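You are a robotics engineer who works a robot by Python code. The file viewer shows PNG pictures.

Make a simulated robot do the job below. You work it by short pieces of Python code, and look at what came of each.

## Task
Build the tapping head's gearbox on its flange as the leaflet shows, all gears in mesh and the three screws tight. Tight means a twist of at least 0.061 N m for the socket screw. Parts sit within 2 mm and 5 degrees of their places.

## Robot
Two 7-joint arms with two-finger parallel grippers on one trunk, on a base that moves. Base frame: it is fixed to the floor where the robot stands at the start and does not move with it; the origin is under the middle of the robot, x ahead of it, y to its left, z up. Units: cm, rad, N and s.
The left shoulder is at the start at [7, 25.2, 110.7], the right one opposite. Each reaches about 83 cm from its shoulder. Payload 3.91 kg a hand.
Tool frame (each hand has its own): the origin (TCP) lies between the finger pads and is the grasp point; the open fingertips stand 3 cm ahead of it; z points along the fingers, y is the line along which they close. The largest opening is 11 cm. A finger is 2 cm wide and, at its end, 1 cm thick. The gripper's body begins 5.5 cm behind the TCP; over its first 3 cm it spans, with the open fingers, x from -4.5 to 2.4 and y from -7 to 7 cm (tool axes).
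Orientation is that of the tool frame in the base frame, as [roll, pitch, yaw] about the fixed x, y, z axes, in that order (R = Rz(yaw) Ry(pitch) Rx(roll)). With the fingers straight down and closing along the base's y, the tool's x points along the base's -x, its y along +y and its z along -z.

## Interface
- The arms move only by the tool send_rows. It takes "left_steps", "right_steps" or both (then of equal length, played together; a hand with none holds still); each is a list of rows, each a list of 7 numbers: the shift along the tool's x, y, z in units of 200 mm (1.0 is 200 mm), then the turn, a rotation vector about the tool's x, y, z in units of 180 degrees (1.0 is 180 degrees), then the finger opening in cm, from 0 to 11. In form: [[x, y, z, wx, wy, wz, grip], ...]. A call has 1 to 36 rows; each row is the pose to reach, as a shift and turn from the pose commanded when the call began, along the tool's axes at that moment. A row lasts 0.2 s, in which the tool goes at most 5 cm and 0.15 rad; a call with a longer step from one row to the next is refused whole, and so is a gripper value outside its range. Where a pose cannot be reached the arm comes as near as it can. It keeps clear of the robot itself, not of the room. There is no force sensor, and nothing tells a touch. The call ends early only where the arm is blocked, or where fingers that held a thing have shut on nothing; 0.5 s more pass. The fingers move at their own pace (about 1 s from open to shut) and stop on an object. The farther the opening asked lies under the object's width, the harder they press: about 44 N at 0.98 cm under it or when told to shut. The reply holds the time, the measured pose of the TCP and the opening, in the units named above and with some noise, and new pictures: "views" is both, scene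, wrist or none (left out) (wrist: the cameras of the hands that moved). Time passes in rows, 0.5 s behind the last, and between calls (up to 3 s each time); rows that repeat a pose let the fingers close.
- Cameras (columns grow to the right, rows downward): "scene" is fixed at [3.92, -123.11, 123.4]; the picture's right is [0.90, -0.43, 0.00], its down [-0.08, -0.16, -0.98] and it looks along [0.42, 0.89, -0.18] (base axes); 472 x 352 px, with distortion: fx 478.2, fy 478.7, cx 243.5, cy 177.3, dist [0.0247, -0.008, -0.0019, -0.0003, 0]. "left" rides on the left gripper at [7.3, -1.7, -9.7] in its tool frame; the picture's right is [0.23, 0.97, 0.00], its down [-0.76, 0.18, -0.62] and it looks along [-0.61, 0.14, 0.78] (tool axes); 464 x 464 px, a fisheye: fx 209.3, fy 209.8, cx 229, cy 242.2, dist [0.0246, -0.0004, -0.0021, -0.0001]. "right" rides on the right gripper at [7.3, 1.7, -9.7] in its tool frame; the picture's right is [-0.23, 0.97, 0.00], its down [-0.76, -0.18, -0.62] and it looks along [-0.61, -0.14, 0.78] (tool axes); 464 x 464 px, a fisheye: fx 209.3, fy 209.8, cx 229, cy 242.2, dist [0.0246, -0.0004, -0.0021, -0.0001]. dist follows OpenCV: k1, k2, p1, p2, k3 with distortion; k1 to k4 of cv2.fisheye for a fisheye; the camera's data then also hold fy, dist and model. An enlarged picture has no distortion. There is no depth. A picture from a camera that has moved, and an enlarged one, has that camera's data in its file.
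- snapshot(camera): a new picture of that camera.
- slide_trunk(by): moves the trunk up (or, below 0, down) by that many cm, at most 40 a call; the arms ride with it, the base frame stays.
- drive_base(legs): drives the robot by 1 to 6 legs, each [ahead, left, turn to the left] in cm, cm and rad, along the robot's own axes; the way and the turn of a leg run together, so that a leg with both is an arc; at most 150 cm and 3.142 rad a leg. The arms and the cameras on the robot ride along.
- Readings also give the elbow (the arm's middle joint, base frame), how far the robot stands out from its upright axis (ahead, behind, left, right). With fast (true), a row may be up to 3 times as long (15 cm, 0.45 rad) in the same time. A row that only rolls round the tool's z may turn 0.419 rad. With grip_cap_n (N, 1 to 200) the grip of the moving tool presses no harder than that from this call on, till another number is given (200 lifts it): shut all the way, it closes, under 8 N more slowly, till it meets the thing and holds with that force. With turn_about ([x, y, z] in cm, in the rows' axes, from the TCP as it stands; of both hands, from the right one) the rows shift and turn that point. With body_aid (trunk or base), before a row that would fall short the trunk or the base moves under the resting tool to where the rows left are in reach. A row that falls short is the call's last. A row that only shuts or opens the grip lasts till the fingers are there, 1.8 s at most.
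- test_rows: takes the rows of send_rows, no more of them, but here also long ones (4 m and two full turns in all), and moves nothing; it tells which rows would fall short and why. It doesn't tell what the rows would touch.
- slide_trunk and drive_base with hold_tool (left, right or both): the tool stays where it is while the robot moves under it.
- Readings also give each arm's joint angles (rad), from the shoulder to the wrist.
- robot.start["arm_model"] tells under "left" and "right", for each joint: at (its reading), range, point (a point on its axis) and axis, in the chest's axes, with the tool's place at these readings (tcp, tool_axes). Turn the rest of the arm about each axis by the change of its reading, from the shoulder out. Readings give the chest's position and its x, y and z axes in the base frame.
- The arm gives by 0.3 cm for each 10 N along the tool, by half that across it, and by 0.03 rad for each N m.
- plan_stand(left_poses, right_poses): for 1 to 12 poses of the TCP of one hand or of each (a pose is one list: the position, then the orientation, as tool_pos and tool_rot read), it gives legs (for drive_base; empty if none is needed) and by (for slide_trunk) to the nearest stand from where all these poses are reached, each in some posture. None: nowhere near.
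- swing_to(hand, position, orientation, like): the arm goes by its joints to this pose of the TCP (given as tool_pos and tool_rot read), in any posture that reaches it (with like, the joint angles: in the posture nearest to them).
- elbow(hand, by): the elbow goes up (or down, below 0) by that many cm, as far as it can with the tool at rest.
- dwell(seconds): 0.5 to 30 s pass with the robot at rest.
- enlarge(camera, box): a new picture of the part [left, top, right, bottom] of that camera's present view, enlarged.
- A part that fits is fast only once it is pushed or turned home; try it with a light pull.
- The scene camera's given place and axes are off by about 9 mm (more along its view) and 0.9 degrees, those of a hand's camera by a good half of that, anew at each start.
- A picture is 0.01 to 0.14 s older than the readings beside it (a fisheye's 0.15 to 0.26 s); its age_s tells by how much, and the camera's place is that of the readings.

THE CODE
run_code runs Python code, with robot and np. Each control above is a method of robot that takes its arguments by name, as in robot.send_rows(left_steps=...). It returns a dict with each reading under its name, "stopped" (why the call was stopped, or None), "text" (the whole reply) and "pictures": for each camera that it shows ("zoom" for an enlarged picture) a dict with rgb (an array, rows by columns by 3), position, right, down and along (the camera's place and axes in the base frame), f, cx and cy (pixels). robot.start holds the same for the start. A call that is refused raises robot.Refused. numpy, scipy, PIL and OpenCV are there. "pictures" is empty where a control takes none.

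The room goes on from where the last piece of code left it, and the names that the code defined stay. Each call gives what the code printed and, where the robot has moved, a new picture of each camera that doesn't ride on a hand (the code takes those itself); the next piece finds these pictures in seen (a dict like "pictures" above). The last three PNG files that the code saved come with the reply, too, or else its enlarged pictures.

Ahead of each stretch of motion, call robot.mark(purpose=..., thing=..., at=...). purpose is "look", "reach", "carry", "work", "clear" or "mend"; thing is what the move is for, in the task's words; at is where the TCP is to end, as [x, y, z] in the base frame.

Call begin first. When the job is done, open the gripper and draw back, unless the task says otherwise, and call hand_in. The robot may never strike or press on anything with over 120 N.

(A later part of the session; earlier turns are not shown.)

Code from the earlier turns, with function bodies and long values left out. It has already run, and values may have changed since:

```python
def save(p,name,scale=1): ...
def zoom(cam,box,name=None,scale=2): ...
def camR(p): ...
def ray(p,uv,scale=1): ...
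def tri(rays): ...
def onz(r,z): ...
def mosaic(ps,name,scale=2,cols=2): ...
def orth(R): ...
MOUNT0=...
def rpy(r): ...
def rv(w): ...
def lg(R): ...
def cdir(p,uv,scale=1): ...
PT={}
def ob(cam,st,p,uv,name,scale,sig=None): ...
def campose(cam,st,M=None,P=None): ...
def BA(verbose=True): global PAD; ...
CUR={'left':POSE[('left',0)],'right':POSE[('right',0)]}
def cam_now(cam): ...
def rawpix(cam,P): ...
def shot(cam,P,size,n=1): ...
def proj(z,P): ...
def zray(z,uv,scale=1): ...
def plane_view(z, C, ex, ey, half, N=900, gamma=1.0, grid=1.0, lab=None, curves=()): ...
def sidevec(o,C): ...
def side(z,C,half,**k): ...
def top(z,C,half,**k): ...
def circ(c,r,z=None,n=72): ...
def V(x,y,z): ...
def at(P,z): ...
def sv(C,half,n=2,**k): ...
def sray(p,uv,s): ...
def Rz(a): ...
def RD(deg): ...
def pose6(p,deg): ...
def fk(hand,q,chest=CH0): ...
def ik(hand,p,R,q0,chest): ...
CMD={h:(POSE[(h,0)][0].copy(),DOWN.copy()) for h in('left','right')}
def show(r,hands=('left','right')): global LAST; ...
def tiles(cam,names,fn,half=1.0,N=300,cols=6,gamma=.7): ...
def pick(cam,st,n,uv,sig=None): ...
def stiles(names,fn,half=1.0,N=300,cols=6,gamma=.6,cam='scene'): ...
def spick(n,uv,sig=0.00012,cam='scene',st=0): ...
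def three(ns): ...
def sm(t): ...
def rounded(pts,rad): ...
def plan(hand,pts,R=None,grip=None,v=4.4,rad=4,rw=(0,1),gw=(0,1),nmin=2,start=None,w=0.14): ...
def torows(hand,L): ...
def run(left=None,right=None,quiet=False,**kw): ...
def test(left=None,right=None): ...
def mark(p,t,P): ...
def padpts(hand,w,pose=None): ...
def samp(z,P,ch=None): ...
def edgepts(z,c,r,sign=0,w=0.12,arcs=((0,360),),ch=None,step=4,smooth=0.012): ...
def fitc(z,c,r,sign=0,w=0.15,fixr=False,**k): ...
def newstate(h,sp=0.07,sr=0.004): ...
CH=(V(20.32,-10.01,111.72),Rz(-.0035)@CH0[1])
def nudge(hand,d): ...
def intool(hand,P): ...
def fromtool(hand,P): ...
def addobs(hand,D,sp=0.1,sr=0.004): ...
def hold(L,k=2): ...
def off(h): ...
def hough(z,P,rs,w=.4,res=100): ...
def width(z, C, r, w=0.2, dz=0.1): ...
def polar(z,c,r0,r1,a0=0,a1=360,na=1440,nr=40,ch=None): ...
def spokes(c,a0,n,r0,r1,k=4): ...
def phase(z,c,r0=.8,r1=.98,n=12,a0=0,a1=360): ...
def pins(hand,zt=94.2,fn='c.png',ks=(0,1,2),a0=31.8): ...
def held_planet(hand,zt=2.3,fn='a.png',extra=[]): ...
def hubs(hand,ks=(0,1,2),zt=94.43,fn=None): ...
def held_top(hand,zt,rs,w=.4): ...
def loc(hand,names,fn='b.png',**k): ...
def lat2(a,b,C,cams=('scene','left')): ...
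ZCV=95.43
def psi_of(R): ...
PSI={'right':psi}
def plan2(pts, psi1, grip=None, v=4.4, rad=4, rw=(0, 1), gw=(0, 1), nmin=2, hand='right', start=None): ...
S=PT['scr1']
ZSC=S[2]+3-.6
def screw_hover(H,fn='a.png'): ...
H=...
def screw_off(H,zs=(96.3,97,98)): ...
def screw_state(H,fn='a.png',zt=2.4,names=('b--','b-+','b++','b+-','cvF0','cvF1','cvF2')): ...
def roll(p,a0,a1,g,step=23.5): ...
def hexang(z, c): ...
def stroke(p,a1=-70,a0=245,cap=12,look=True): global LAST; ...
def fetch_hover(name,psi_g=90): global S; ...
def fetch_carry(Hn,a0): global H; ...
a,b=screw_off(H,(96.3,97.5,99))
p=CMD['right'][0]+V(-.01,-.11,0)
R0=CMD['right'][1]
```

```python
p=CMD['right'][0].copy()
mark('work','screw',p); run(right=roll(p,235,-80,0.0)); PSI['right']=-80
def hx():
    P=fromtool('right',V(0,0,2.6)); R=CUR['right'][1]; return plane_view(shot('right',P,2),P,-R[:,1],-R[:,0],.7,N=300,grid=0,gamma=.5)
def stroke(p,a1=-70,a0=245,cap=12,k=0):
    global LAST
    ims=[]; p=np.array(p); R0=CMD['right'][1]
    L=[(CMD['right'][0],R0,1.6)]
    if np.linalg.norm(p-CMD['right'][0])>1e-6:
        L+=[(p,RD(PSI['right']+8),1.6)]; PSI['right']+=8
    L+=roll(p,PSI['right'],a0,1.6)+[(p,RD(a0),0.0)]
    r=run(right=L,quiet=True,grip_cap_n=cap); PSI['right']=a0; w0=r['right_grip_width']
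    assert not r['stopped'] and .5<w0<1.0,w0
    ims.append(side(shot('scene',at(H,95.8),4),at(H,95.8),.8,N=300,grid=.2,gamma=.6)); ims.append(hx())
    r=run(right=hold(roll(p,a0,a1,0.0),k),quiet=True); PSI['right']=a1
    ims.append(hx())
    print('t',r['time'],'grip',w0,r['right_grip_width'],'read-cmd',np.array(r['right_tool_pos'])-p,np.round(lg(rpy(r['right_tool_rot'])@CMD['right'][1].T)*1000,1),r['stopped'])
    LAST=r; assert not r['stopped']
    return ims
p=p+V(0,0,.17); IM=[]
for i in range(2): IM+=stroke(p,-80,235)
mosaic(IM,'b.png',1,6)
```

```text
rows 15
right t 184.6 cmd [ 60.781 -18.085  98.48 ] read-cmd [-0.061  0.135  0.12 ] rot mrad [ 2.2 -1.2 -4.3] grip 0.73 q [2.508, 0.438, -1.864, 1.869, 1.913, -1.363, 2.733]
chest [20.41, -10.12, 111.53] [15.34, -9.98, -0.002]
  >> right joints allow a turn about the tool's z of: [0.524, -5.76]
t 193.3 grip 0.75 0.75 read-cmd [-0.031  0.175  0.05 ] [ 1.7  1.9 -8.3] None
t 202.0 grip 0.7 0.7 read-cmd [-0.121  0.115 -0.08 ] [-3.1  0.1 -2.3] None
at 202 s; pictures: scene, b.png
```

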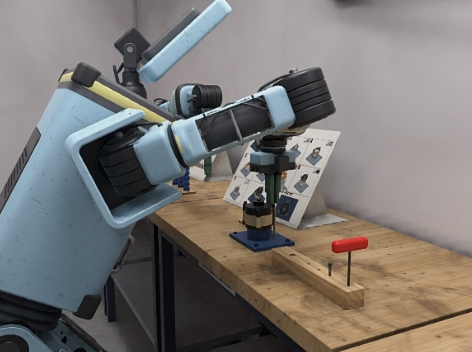

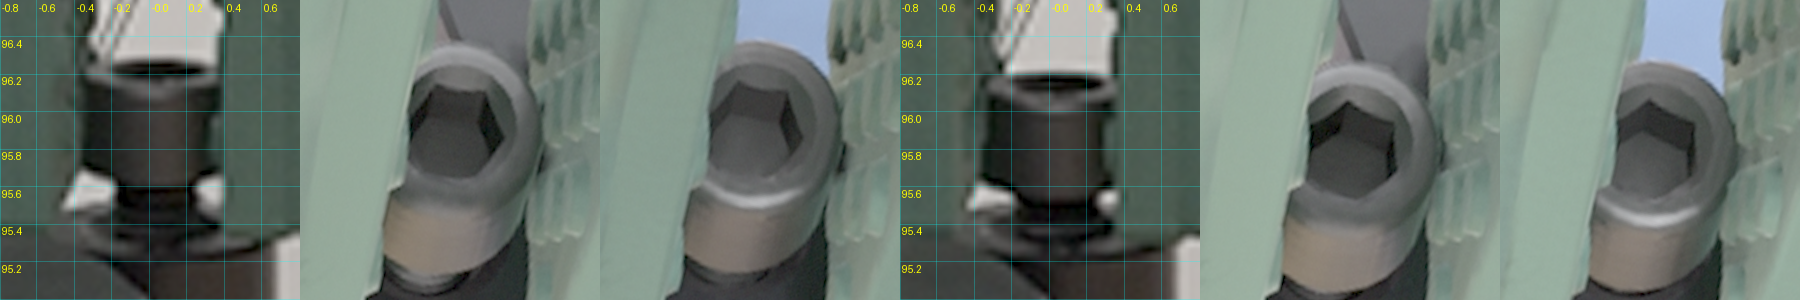

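```python
IM=[]; mark('work','screw',p)
for i in range(2): IM+=stroke(p,-80,235)
PWORK={'cvF1':V(54.588,-14.701,98.66),'cvF0':p.copy()}
fetch_hover('scr3')
D=loc('right',['scr3'])
print(intool('right',S))
zs=shot('scene',at(S,92),7,1); zl=shot('left',at(H,95.6),3); zkey2=shot('right',at(PT['keyhole'],97),9)
mosaic([side(zs,at(S,92),2.5,N=600,grid=.5,gamma=.6,curves=[padpts('right',LAST['right_grip_width'])]),side(zl,at(H,95.6),1,N=600,grid=0,gamma=.6),side(shot('scene',at(S,98),22),at(S,98),8,N=600,gamma=.7)],'a.png',1,3); mosaic(IM,'c.png',1,6)
```

```text
t 210.2 grip 0.71 0.73 read-cmd [ 0.029 -0.055  0.07 ] [4.8 1.5 0.7] None
t 218.5 grip 0.75 0.68 read-cmd [ 0.089  0.045 -0.06 ] [ 4.1  5.4 -7.3] None
right 26 every row is in reach
rows 28
right t 225.3 cmd [ 54.836 -51.675  95.917] read-cmd [0.024 0.065 0.043] rot mrad [-2.   3.6 -3.2] grip 1.99 q [2.297, 1.447, -1.658, 2.105, 1.66, -1.669, -0.909]
chest [20.34, -10.03, 111.56] [15.35, -9.98, -0.002]
  >> right joints allow a turn about the tool's z of: [3.84, -2.094]
right true-cmd [0.046 0.078 0.045] mrad [-1.   1.8 -1.6] scr3:0.000
[0.074 0.038 4.146]
at 225 s; pictures: scene, b.png, a.png, c.png
```

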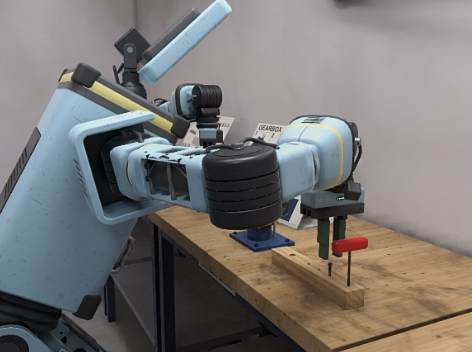

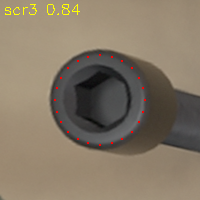

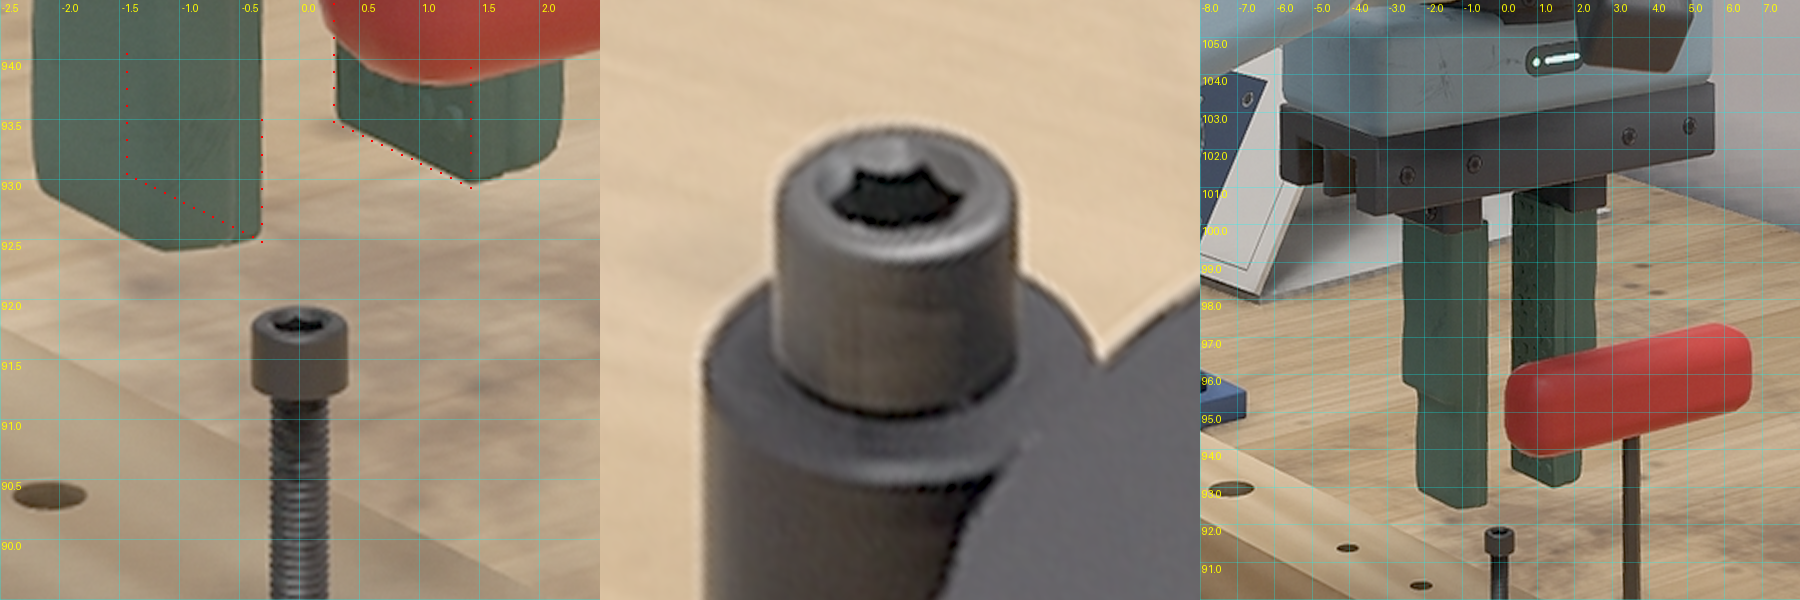

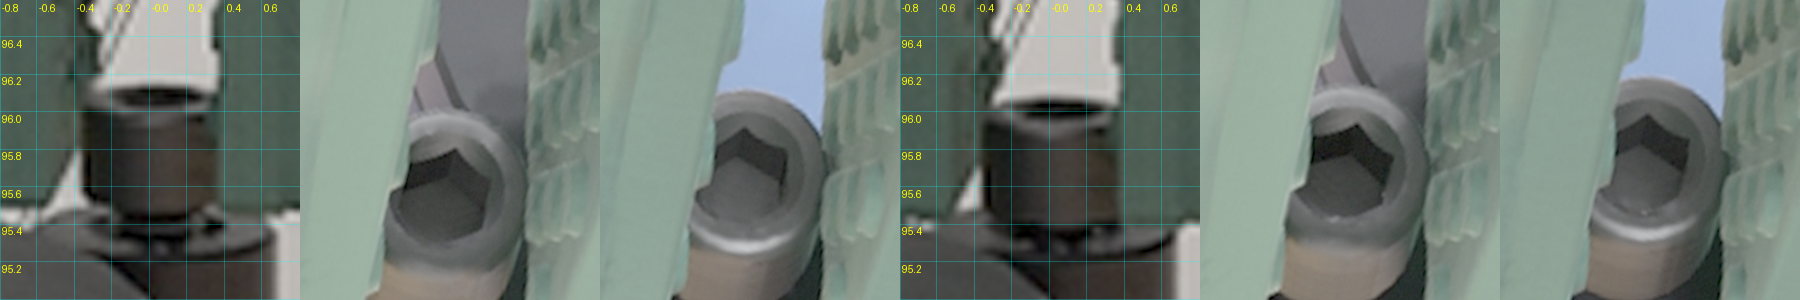

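```python
def fetch_carry(Hn,a0,bias=V(-.02,-.09,0)):
    global H
    G=at(S,ZSC)-off('right')*V(.6,.6,1); R0=CMD['right'][1]
    L=plan('right',[G],R0,1.65,v=1.0); L+=[(G,R0,0.0)]
    mark('reach','screw',G); run(right=L,grip_cap_n=30)
    assert LAST['right_grip_width']>.4
    c=held_top('right',2.4,(.36,))
    H=PT[Hn]; T=at(H,ZCV+.6+5.5+2.4)+bias
    L=plan2([at(G,106.5),at(T,106.5),T],a0,rad=[8,1.2],rw=(.2,.95)); test(right=L)
    mark('carry','screw',T-V(0,0,5.2)); run(right=hold(L,2)); PSI['right']=a0
    return screw_hover(H)
c=fetch_carry('cvF2',240)
a,b=screw_off(H,(96.3,97.5,99))
```

```text
rows 3
right t 226.8 cmd [ 54.808 -51.721  94.171] read-cmd [ 0.092  0.131 -0.101] rot mrad [-2.   3.6 -3.2] grip 0.73 q [2.257, 1.454, -1.676, 2.11, 1.627, -1.621, -0.913]
chest [20.34, -10.03, 111.56] [15.35, -9.98, -0.002]
  >> right joints allow a turn about the tool's z of: [3.84, -2.094]
top [ 54.844 -51.585  91.771] in tool [-0.136 -0.036  2.4  ] 0.42
right 27 every row is in reach
rows 29
right t 232.7 cmd [ 54.885 -21.646 103.93 ] read-cmd [ 0.125 -0.034  0.04 ] rot mrad [-1.7 -0.9 -1.2] grip 0.73 q [2.327, 0.602, -1.447, 2.079, 1.878, -1.7, -2.681]
chest [20.32, -10.03, 111.63] [15.35, -9.98, -0.002]
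  >> right joints allow a turn about the tool's z of: [5.934, -0.349]
right true-cmd [ 0.127 -0.006  0.006] mrad [-5.4  0.9 -1.6] b-+:0.010 b++:0.022 b+-:0.034 cvF0:0.021 cvF1:0.098 cvF2:0.011
top [ 54.844 -21.662 101.536] in tool [-0.081 -0.146  2.4  ] 0.38
head-hole [-0.062 -0.106  6.106]
left true-cmd [ 0.189 -0.053 -0.041] mrad [-0.2  2.1  3.9] b++:0.020 b-+:0.032 cvF0:0.011 cvF1:0.005 cvF2:0.011
96.3 scene (np.float64(0.085), np.float64(0.249)) left (np.float64(0.045), np.float64(0.166)) right (np.float64(-0.164), np.float64(0.288))
96.8 scene (np.float64(0.093), np.float64(0.254)) left (np.float64(0.036), np.float64(0.244)) right (np.float64(-0.122), np.float64(0.249))
98 scene (np.float64(0.099), np.float64(0.208)) left (np.float64(0.024), np.float64(0.244)) right (np.float64(-0.135), np.float64(0.248))
99.5 scene (np.float64(0.028), np.float64(0.291)) left (np.float64(0.007), np.float64(0.243)) right (np.float64(-0.135), np.float64(0.232))
96.3 [0.081 0.254] [0.049 0.165] [ 0.003 -0.172  0.   ]
97.5 [0.061 0.222] [0.033 0.244] [ 0.005 -0.125  0.   ]
99 [0.117 0.217] [0.018 0.244] [ 0.039 -0.182  0.   ]
at 233 s; pictures: scene, b.png, a.png
```

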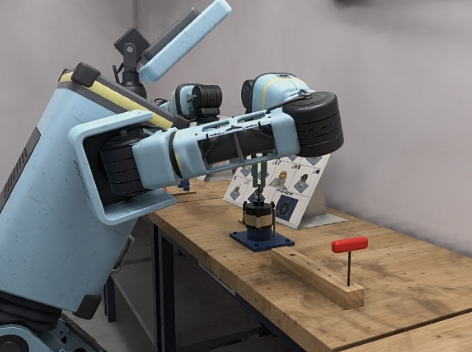

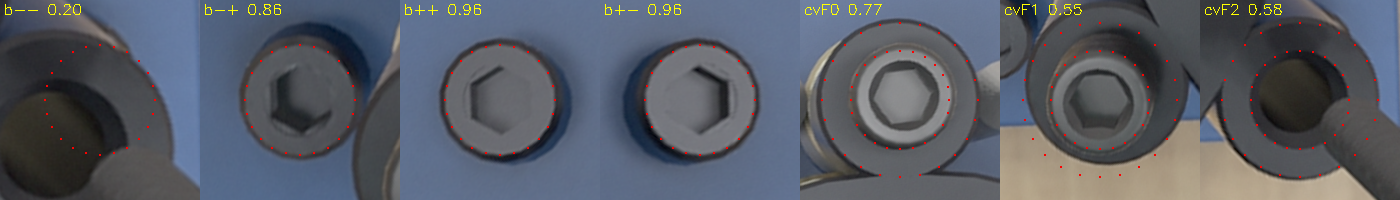

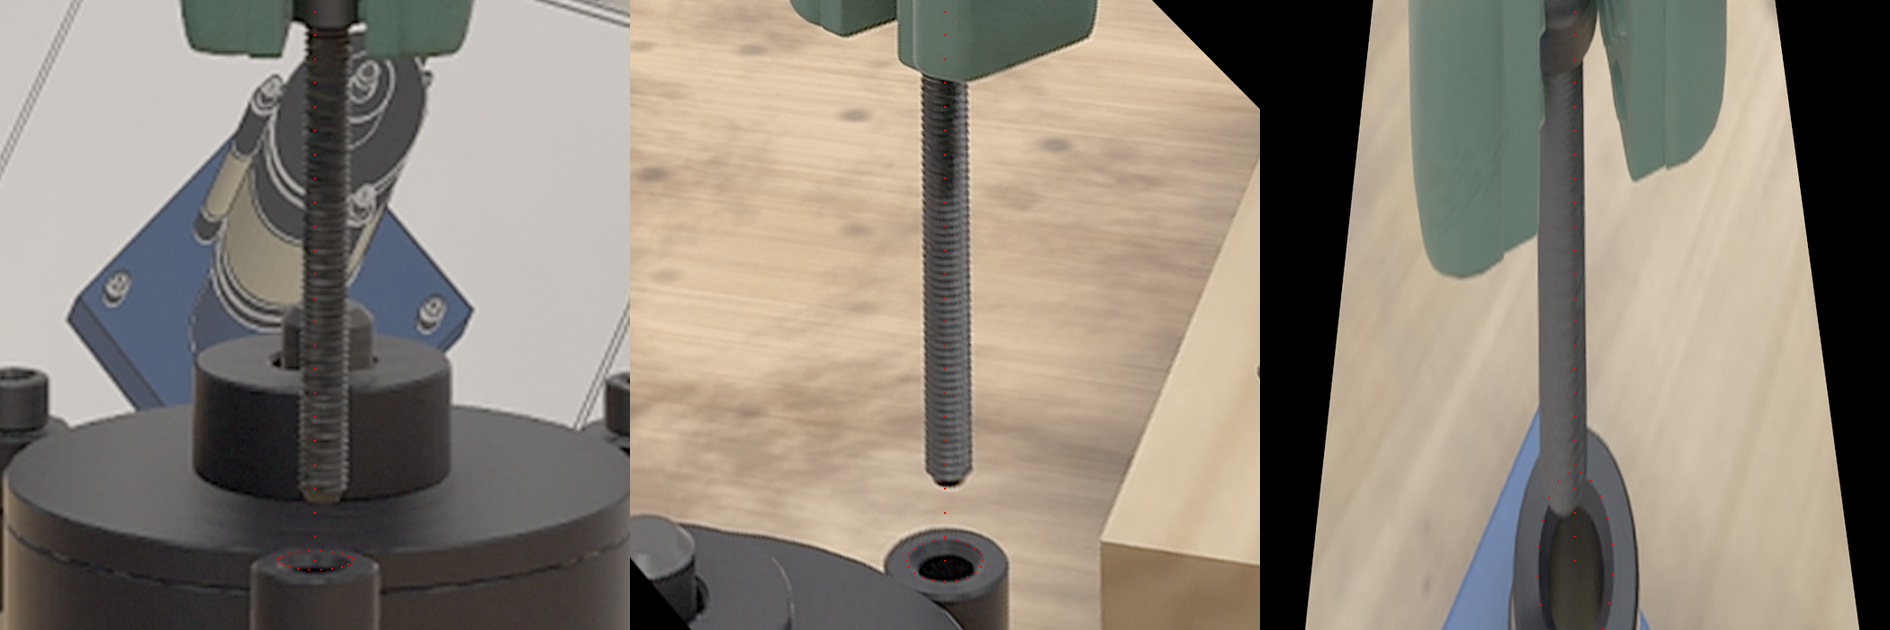

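```python
p=CMD['right'][0]+V(-.02,.11,0); R0=CMD['right'][1]
mark('carry','screw',p-V(0,0,5.2)); run(right=hold([(p-V(0,0,d),R0,0.0) for d in(.25,.5,.72)],2))
DL=loc('left',['b++','b-+','cvF0','cvF1'],None)
a,b=screw_off(H,(96.3,97.5,99))
mosaic([side(z,at(H,96),1.5,N=500,grid=0,gamma=.6,curves=[circ(H,.395,n=20)]) for z in(a,b)],'a.png',1,2)
```

```text
rows 5
right t 233.8 cmd [ 54.865 -21.536 103.21 ] read-cmd [ 0.085  0.026 -0.03 ] rot mrad [-2.2 -1.7 -2.2] grip 0.73 q [2.313, 0.597, -1.454, 2.087, 1.861, -1.689, -2.669]
chest [20.32, -10.03, 111.63] [15.35, -9.98, -0.002]
  >> right joints allow a turn about the tool's z of: [5.934, -0.349]
left true-cmd [0.157 0.017 0.003] mrad [-0.3  2.1  3.9] b++:0.013 b-+:0.010 cvF0:0.004 cvF1:0.004
96.3 [-0.12  0.25] [0.042 0.248] [-0.079  0.11   0.   ]
97.5 [-0.135  0.28 ] [0.028 0.249] [-0.076  0.148  0.   ]
99 [0.001 0.288] [0.012 0.248] [-0.007 -0.017  0.   ]
at 234 s; pictures: scene, a.png
```

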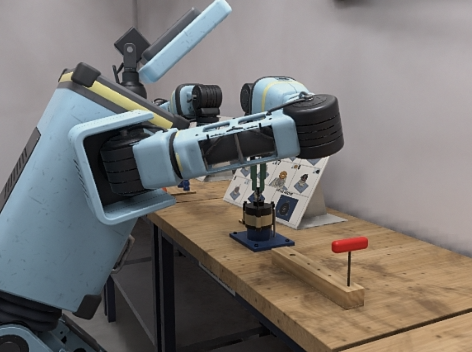

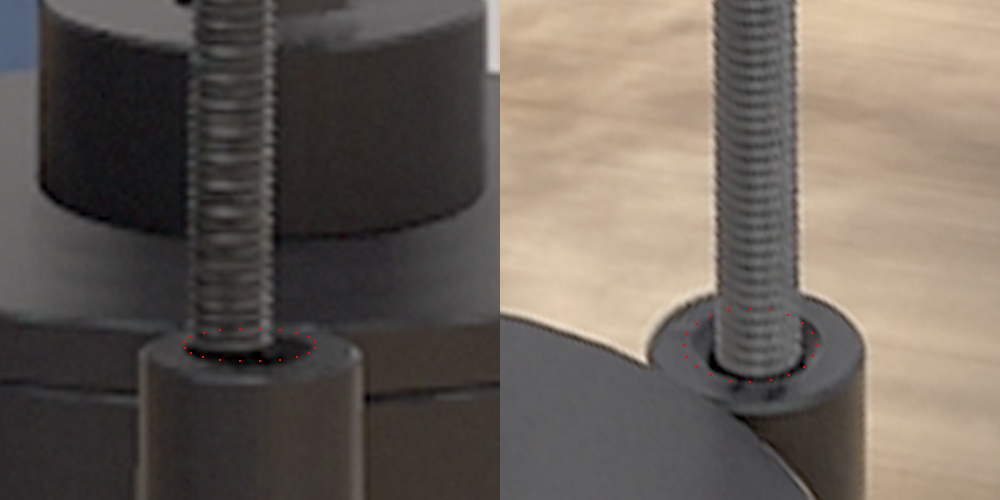

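```python
p=CMD['right'][0]+V(.03,-.08,0); R0=CMD['right'][1]
mark('carry','screw',p-V(0,0,4.7)); run(right=hold([(p-V(0,0,d),R0,0.0) for d in(.08,.3,.7,1.2,1.7,2.2,2.8,3.5,4.0,4.35,4.55,4.68)],2))
c=screw_state(H,names=('b-+','b++','b+-'))
```

```text
rows 14
right t 236.7 cmd [ 54.895 -21.616  98.53 ] read-cmd [0.055 0.146 0.09 ] rot mrad [-2.2 -1.7 -2.2] grip 0.73 q [2.244, 0.611, -1.52, 2.131, 1.761, -1.625, -2.66]
chest [20.31, -10.03, 111.59] [15.35, -9.98, -0.002]
  >> right joints allow a turn about the tool's z of: [5.934, -0.349]
right true-cmd [0.019 0.092 0.027] mrad [-0.9 -1.  -3.7] b-+:0.004 b++:0.018 b+-:0.020
left true-cmd [ 0.133 -0.015 -0.019] mrad [-0.1  0.6  3.3] b++:0.001 b-+:0.001
top [ 54.862 -21.562  96.157] in tool [-0.058 -0.029  2.4  ] 0.37
head-hole [-0.043 -0.006  0.727]
at 237 s; pictures: scene, a.png
```

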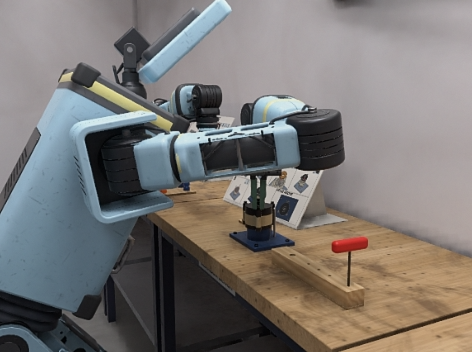

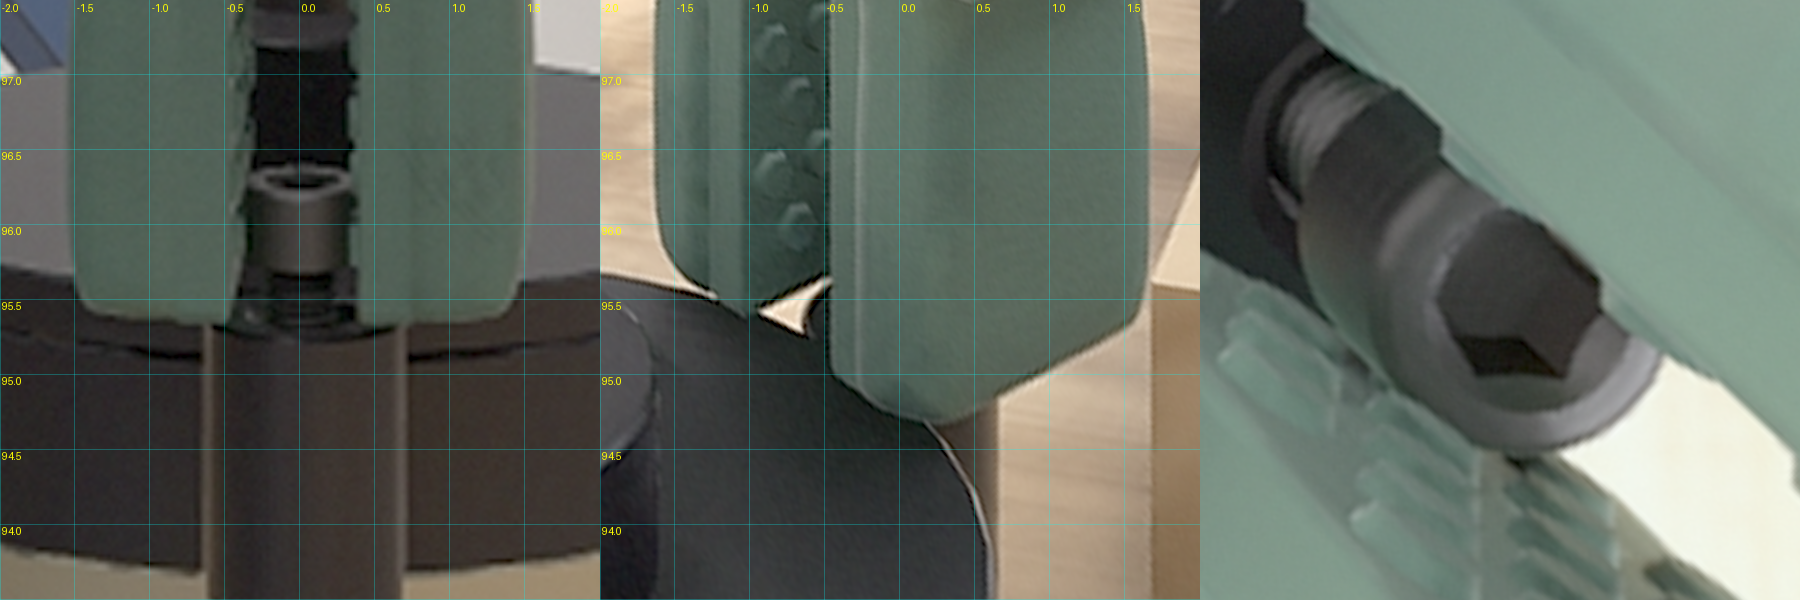

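```python
p=CMD['right'][0].copy()
mark('work','screw',p); run(right=roll(p,240,-75,0.0)); PSI['right']=-75
p=p+V(0,0,.1); PWORK['cvF2']=p.copy(); IM=[]
for i in range(4): IM+=stroke(p,-75,240,k=2 if i==3 else 0)
mosaic(IM,'b.png',1,6)
c=screw_state(H,zt=2.65,names=('b-+','b--','b+-'))
```

```text
rows 15
right t 240.1 cmd [ 54.895 -21.616  98.53 ] read-cmd [0.065 0.026 0.07 ] rot mrad [ 0.8  0.8 -2.6] grip 0.73 q [2.639, 0.559, -1.955, 2.135, 1.944, -1.274, 2.738]
chest [20.33, -10.03, 111.6] [15.35, -9.98, -0.002]
  >> right joints allow a turn about the tool's z of: [0.349, -5.76]
t 248.4 grip 0.75 0.74 read-cmd [-0.025  0.106 -0.06 ] [-1.3 -3.  -0.6] None
t 257.2 grip 0.71 0.71 read-cmd [-0.115  0.056 -0.16 ] [ 0.8  0.8 -2.6] None
t 265.9 grip 0.74 0.73 read-cmd [0.025 0.066 0.01 ] [ 0.4 -1.5 -3.6] None
t 273.9 grip 0.75 0.74 read-cmd [-0.045 -0.014  0.04 ] [ 4.   0.5 -1.6] None
right true-cmd [ 0.002  0.064 -0.03 ] mrad [ 2.   0.2 -0.8] b-+:0.000 b--:0.000
left true-cmd [ 0.168 -0.028 -0.036] mrad [-0.1  0.6  3.3] b++:0.001 b-+:0.001
top [ 54.815 -21.579  95.95 ] in tool [-0.01  -0.087  2.65 ] 0.46
head-hole [-0.09  -0.023  0.52 ]
at 274 s; pictures: scene, b.png, a.png
```

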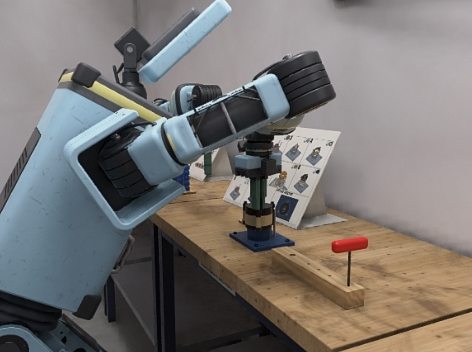

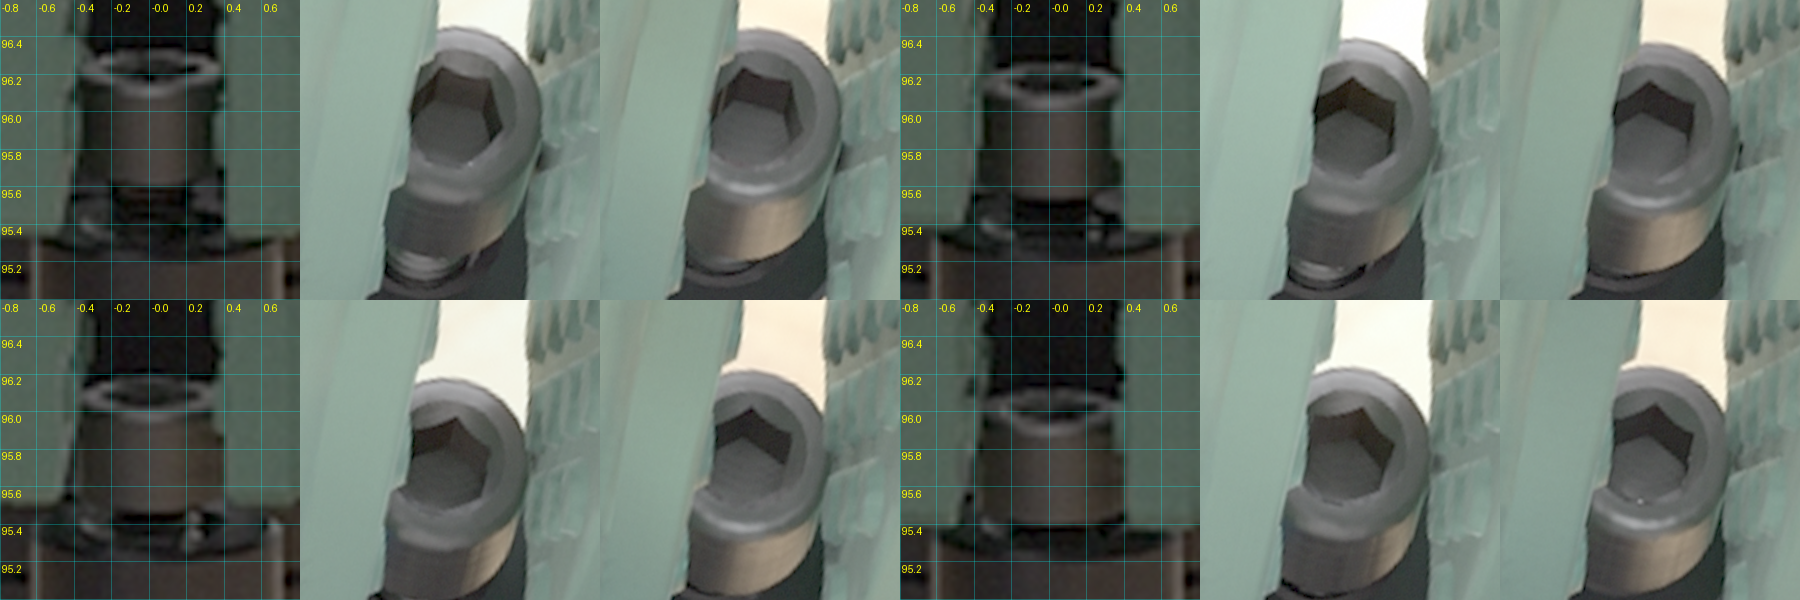

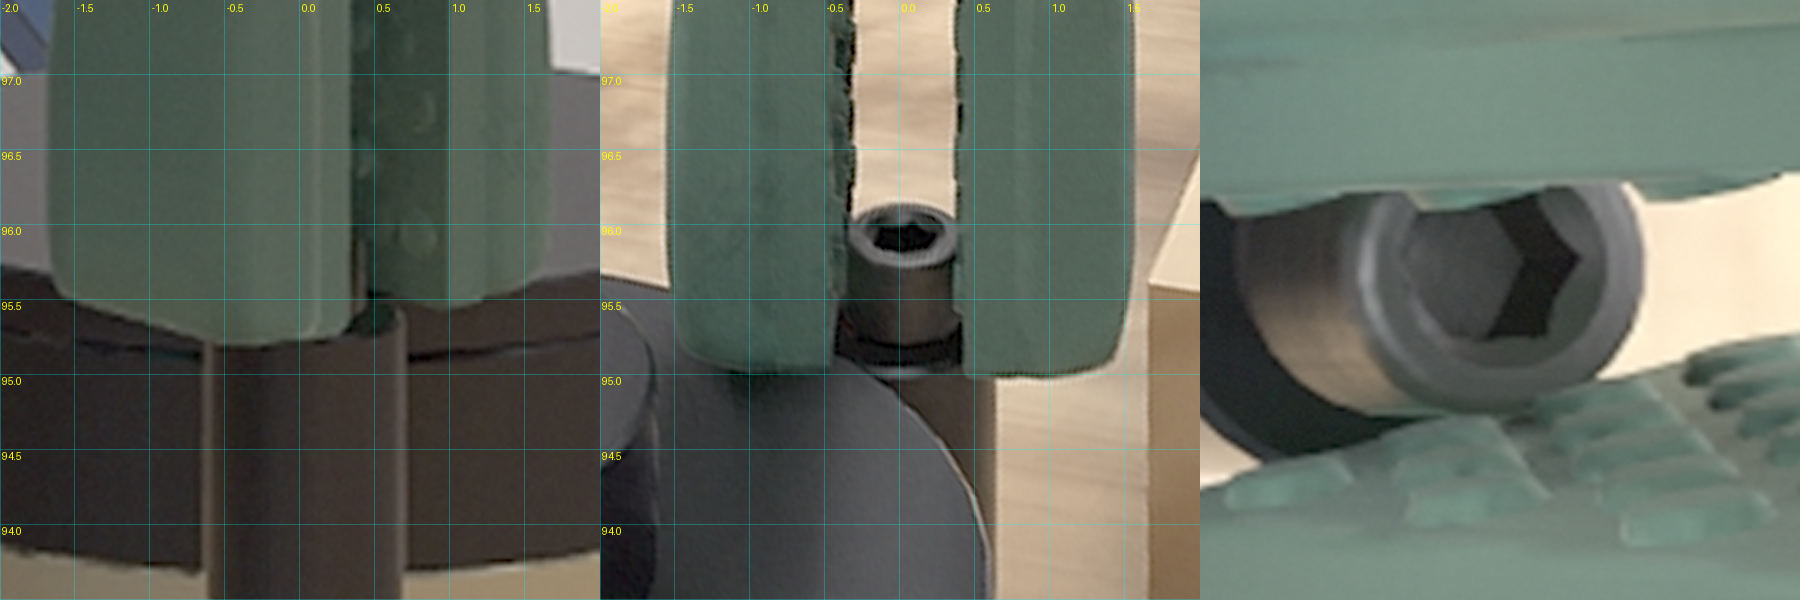

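```python
def yaw_now(z=None):
    z=z or shot('right',fromtool('right',V(0,0,3)),2)
    a=lg(rpy(LAST['right_tool_rot'])@CMD['right'][1].T)[2]; b=lg(camR(z)@(CMD['right'][1]@MOUNT0['right'][1]).T)[2]
    ch=(np.array(LAST['chest position']),orth(np.array(LAST['chest axes']).T)); c=lg(fk('right',LAST['right_joint angles'],CH)[1]@CMD['right'][1].T)[2]
    return np.round(np.array([a,b,c])*1000,1)
def seg(d):
    global LAST
    a0=PSI['right']; LAST=run(right=roll(CMD['right'][0],a0,a0-d,0.0,step=20),quiet=True); PSI['right']=a0-d
    print('psi',a0-d,'t',LAST['time'],'grip',LAST['right_grip_width'],'yaw lag',yaw_now(),LAST['stopped']); return hx()
p=PWORK['cvF2']-V(0,0,.05)
mark('work','screw',p)
L=[(CMD['right'][0],CMD['right'][1],1.6),(p,RD(-67),1.6)]+roll(p,-67,240,1.6)+[(p,RD(240),0.0)]
run(right=L,grip_cap_n=40); PSI['right']=240
IM=[hx()]
for d in(100,50,50): IM.append(seg(d))
mosaic(IM,'a.png',1,6)
```

```text
rows 18
right t 278.5 cmd [ 54.895 -21.616  98.58 ] read-cmd [-0.025 -0.004  0.04 ] rot mrad [-4.   3.   5.8] grip 0.67 q [2.213, 0.613, -1.494, 2.131, 1.749, -1.644, -2.667]
chest [20.31, -10.07, 111.69] [15.34, -9.98, -0.002]
  >> right joints allow a turn about the tool's z of: [5.934, -0.349]
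psi 140 t 280.1 grip 0.67 yaw lag [-0.9  1.2 -2.5] None
psi 90 t 281.2 grip 0.67 yaw lag [1.8 1.7 2.1] None
psi 40 t 282.4 grip 0.67 yaw lag [-0.5  1.8  0.1] None
at 282 s; pictures: scene, a.png
```

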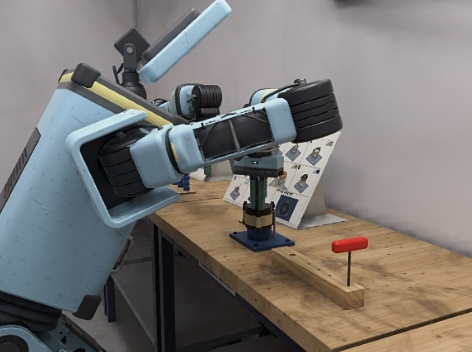

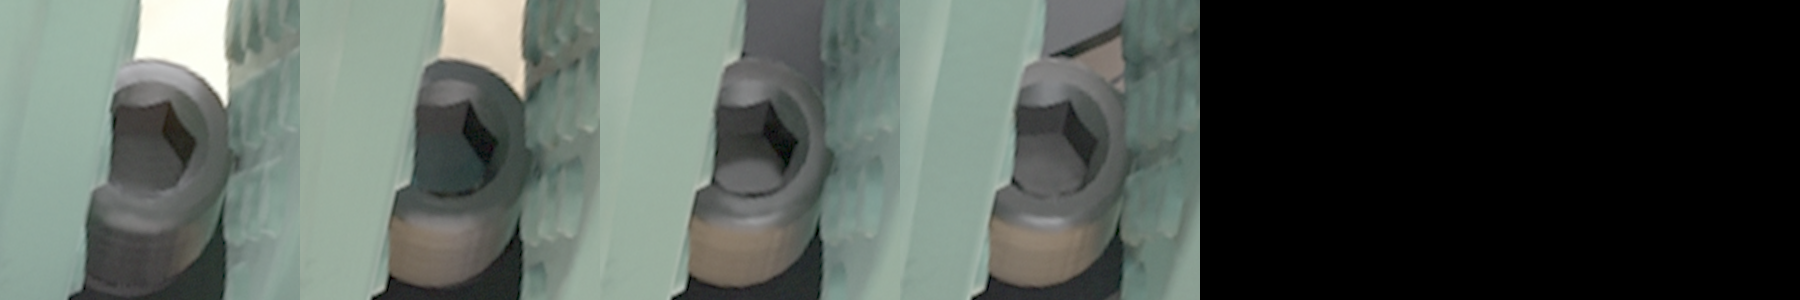

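```python
IM=IM[-1:]
mark('work','screw',p)
for d in(40,40): IM.append(seg(d))
mosaic(IM,'a.png',1,3)
```

```text
psi 0 t 283.7 grip 0.67 yaw lag [3.6 5.7 4. ] None
psi -40 t 284.8 grip 0.68 yaw lag [-4.5 -1.  -3. ] None
at 285 s; pictures: scene, a.png
```

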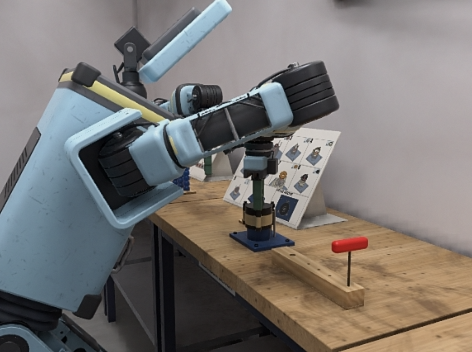

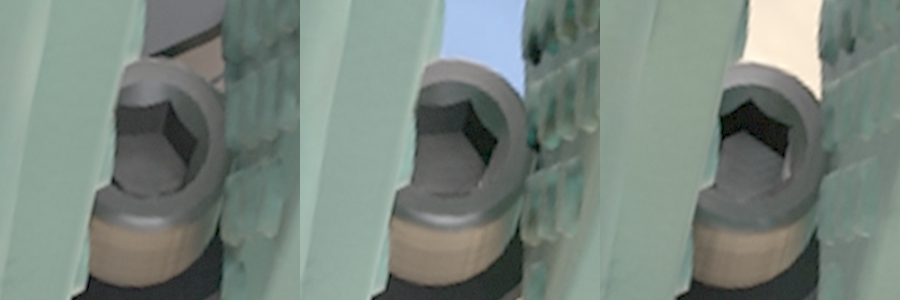

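```python
def headview(H,cam='right',N=300): 
    P=at(H,95.9)+V(0,-.04,0); return top(shot(cam,P,2),P,.7,N=N,grid=0,gamma=.5)
IM=[hx(),headview(H)]
mark('work','screw',p)
LAST=run(right=hold(roll(p,-40,-72,0.0,step=20),2),quiet=True); PSI['right']=-72; print(yaw_now())
IM+=[hx(),headview(H)]
a0=shot('scene',at(H,95.7),5,2); b0=shot('left',at(H,95.7),4)
R0=CMD['right'][1]
run(right=hold([(p-V(0,0,d),R0,0.0) for d in(.3,.65,1.0)],2))
a1=shot('scene',at(H,95.7),5,2); b1=shot('left',at(H,95.7),4); IM+=[hx()]
mosaic(IM,'a.png',1,5)
mosaic([side(z,at(H,95.7),1.7,N=450,grid=.5,gamma=.6) for z in(a0,a1,b0,b1)],'b.png',1,4)
```

```text
[1.  5.5 2.9]
rows 5
right t 286.9 cmd [ 54.895 -21.616  97.58 ] read-cmd [-0.015 -0.074  1.04 ] rot mrad [ 0.5 -1.5  2. ] grip 0.7 q [2.595, 0.569, -1.915, 2.133, 1.915, -1.309, 2.695]
chest [20.27, -10.17, 111.77] [15.34, -9.99, -0.002]
  >> right joints allow a turn about the tool's z of: [0.524, -5.76]
at 287 s; pictures: scene, a.png, b.png
```

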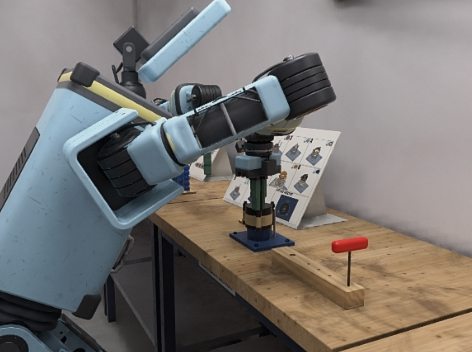

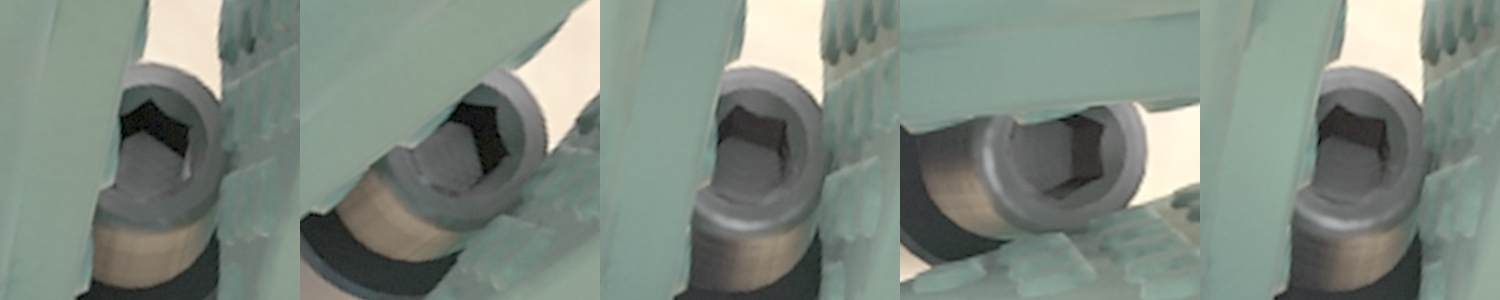

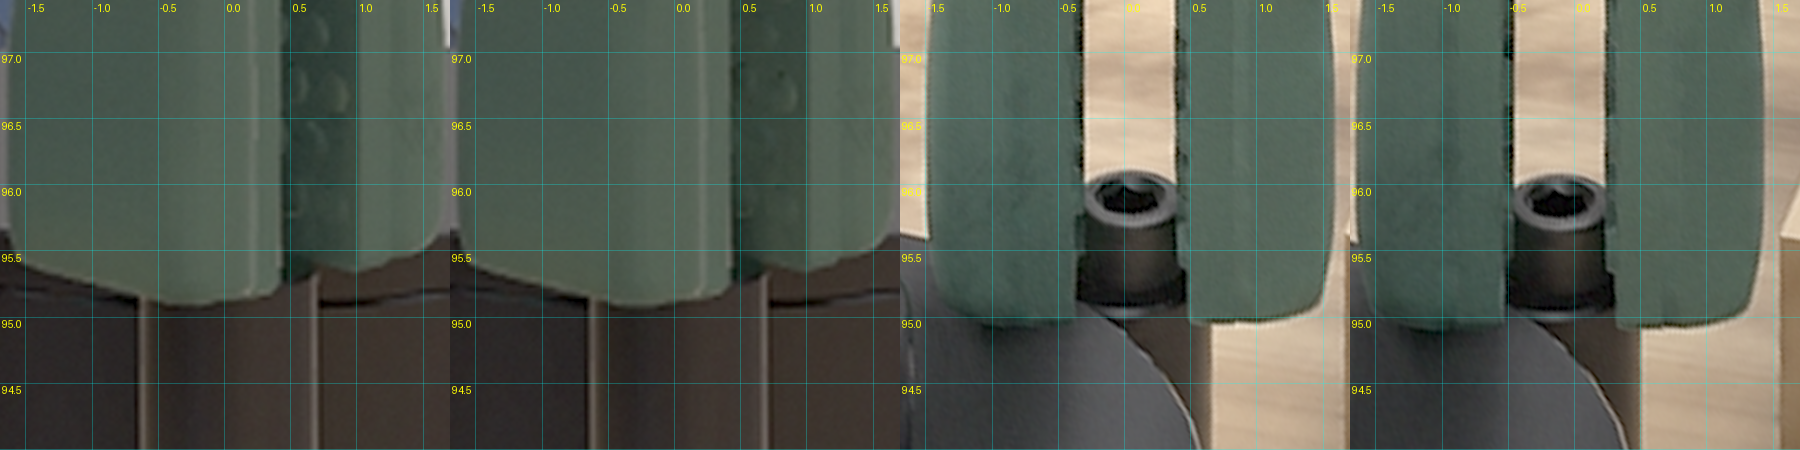

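```python
mark('clear','screw',at(p,104))
run(right=[(p-V(0,0,.5),R0,0.0),(p+V(0,0,.05),R0,0.0),(p+V(0,0,.05),R0,1.7)],quiet=True)
K=at(PT['keyhole'],96.95)
L=plan2([at(p,104.5),at(K,104.5),at(K,101.8)],1.9,3.6,rad=[2.5,2],rw=(.12,.9),gw=(.3,.8)); test(right=L)
mark('reach','hex key',at(K,96.45)); run(right=hold(L,2)); PSI['right']=1.9
CUR['right']=(np.array(LAST['right_tool_pos'])*.6+.4*CMD['right'][0],rpy(LAST['right_tool_rot']))
zk=shot('right',at(K,94),14); zs=shot('scene',at(K,96),14)
def box(c,a,l,w,n=10):
    u=V(np.cos(np.radians(a)),np.sin(np.radians(a)),0); t=V(-u[1],u[0],0); s=np.linspace(-1,1,n)[:,None]
    return np.concatenate([c+s*u*l/2+t*w/2,c+s*u*l/2-t*w/2,c+u*l/2+s*t*w/2,c-u*l/2+s*t*w/2])
cv=[box(K,1.9,7,1.8),np.array([at(K,z) for z in np.arange(89.3,96,.5)])]
mosaic([top(zk,K-V(1,0,0),5,N=620,curves=cv),top(zkey2,K,5,N=620,curves=cv),side(zs,at(K,96),5,N=620,gamma=.7,curves=cv+[padpts('right',3.6)])],'a.png',1,3)
DL=loc('left',['b++','b-+'],None)
mosaic([headview(PT['cvF%d'%k],'left',400) for k in range(3)],'b.png',1,3)
```

```text
right 15 every row is in reach
rows 17
right t 291.9 cmd [ 55.017 -57.156 101.8  ] read-cmd [ 0.053 -0.184 -0.05 ] rot mrad [ 4.6 -0.9 -6.6] grip 3.71 q [2.532, 1.489, -1.737, 1.951, 1.716, -1.819, 0.449]
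chest [20.34, -10.09, 111.72] [15.35, -9.98, -0.002]
  >> right joints allow a turn about the tool's z of: [2.443, -3.316]
left true-cmd [ 0.167 -0.015 -0.055] mrad [-0.1  0.6  3.3] b++:0.001 b-+:0.001
at 292 s; pictures: scene, a.png, b.png
```

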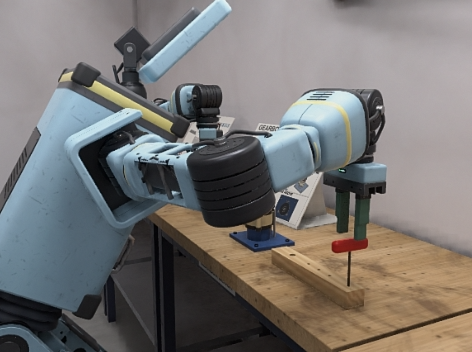

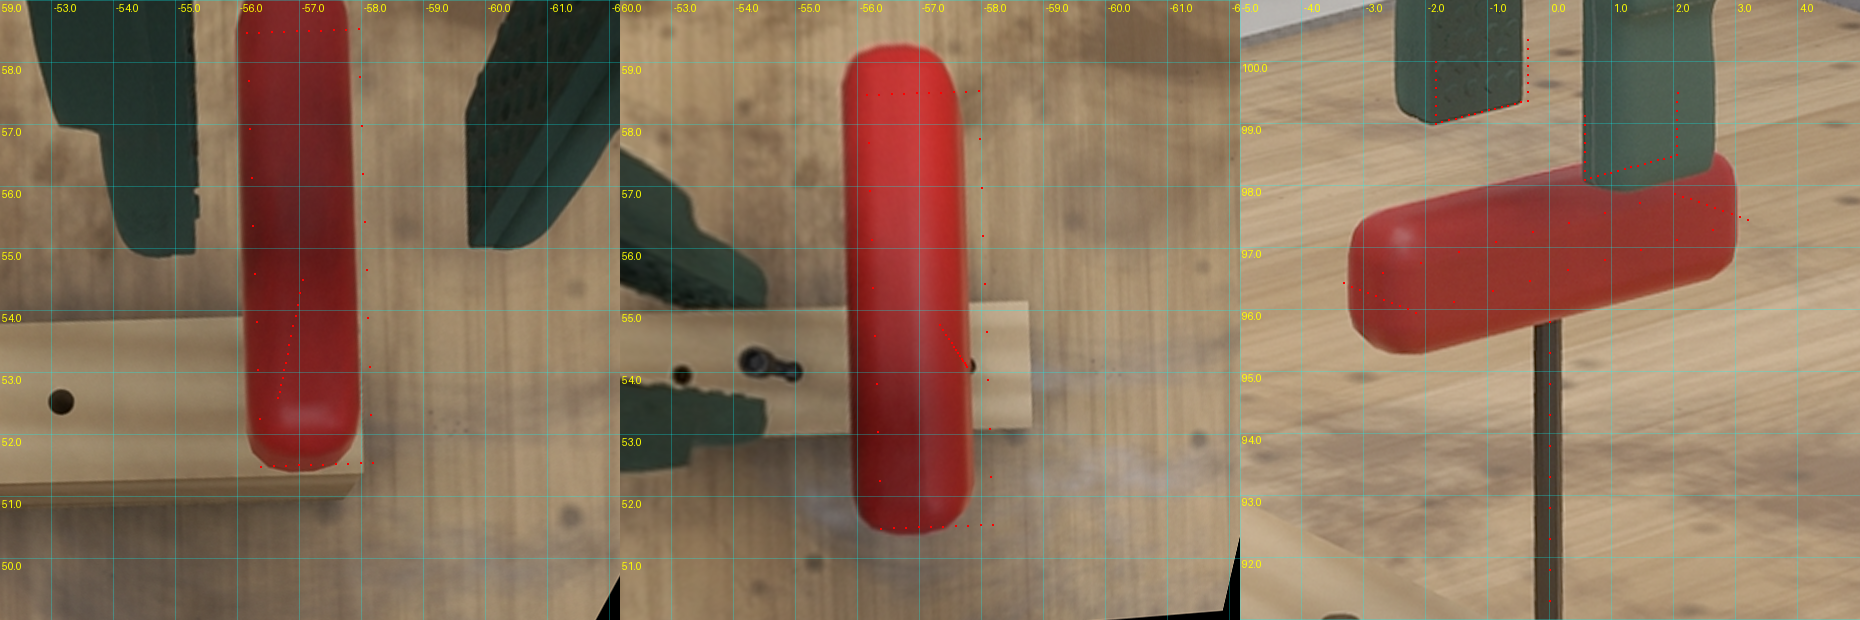

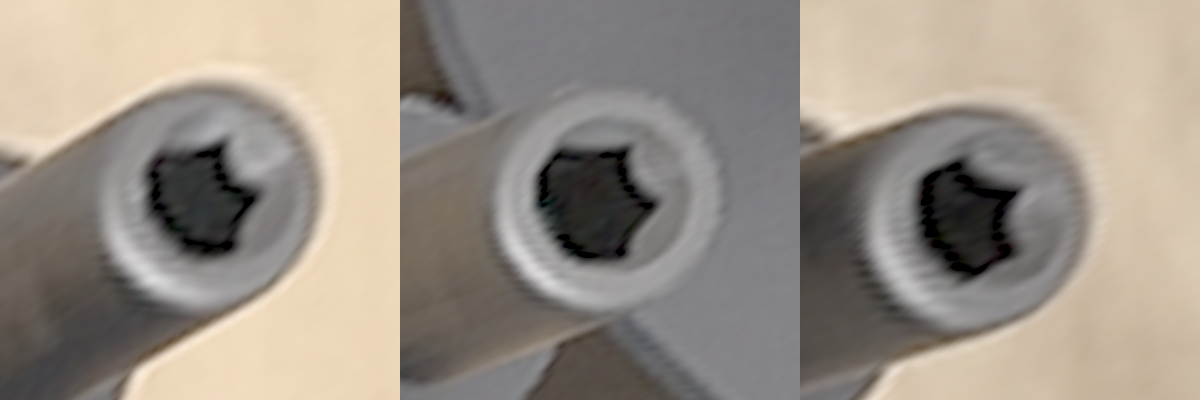

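```python
K=V(55.13,-56.97,96.95)
G=at(K,96.45)-off('right')*V(.7,.7,1); R0=RD(2.1); PSI['right']=2.1
L=plan('right',[G],R0,2.9,v=1.8); L=hold(L,1)
mark('reach','hex key',G); run(right=L)
zs0=shot('scene',at(K,93),12)
run(right=[(G,R0,0.0)],grip_cap_n=30); KEYGRIP=(G.copy(),dict(LAST))
zs1=shot('scene',at(K,93),12); zk1=shot('right',at(K,89.3),5); zk1b=shot('right',at(PT['scr3'],89.3),5)
mosaic([side(z,at(K,93),4.5,N=600,gamma=.7) for z in(zs0,zs1)]+[top(zk1,at(K,89.29),2,N=600,gamma=.7,grid=.5)],'c.png',1,3)
assert LAST['right_grip_width']>1.3
HD={k:at(PT[n],95.9) for k,n in enumerate(('earF','earL','earR'))}
H=HD[2]; T=at(H,95.9+10.15+.7)
L=plan2([at(G,108.7),at(T,108.7),T],45,rad=[7,1],rw=(.25,.9)); test(right=L)
mark('carry','hex key',T-V(0,0,1)); run(right=hold(L,2)); PSI['right']=45
def key_view(H,fn='a.png',names=('b--','b-+','b+-','b++')):
    D=loc('right',list(names),None); DL=loc('left',['b++','b-+'],None)
    C=H+V(0,0,.6); Z=[shot('scene',C,4,2),shot('left',C,3,2),shot('right',C,3,2)]
    mosaic([side(z,C,1.3,N=600,grid=0,gamma=.5,curves=[np.array([H+V(0,0,d) for d in np.arange(0,2,.2)])]) for z in Z[:2]]+[top(Z[2],H,1,N=600,grid=0,gamma=.5,curves=[H[None]])],fn,1,3); return Z
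Z=key_view(H)
```

```text
rows 6
right t 293.2 cmd [ 55.108 -56.893  96.48 ] read-cmd [-0.008  0.213 -0.2  ] rot mrad [ 1.5  3.1 -0.1] grip 2.98 q [2.421, 1.511, -1.782, 1.997, 1.646, -1.679, 0.449]
chest [20.34, -10.09, 111.71] [15.35, -9.98, -0.002]
  >> right joints allow a turn about the tool's z of: [2.443, -3.316]
rows 1
right t 294.2 cmd [ 55.108 -56.893  96.48 ] read-cmd [ 0.132  0.043 -0.24 ] rot mrad [-7.6 -0.3 -1.1] grip 1.7 q [2.421, 1.511, -1.782, 1.997, 1.637, -1.682, 0.449]
chest [20.35, -10.11, 111.72] [15.35, -9.98, -0.002]
  >> right joints allow a turn about the tool's z of: [2.443, -3.316]
right 16 every row is in reach
rows 18
right t 297.9 cmd [ 54.895 -21.606 106.75 ] read-cmd [-0.105  0.196 -0.18 ] rot mrad [-3.2 -1.8  1.2] grip 1.69 q [2.552, 0.597, -1.621, 2.049, 2.012, -1.585, 0.656]
chest [20.35, -10.08, 111.71] [15.35, -9.98, -0.002]
  >> right joints allow a turn about the tool's z of: [2.443, -3.665]
right true-cmd [-0.095  0.133 -0.314] mrad [-0.9 -0.2  0.2] b--:0.032 b-+:0.022 b+-:0.028
left true-cmd [ 0.144 -0.037 -0.045] mrad [-0.1  0.6  3.3] b++:0.001 b-+:0.001
at 298 s; pictures: scene, c.png, a.png
```

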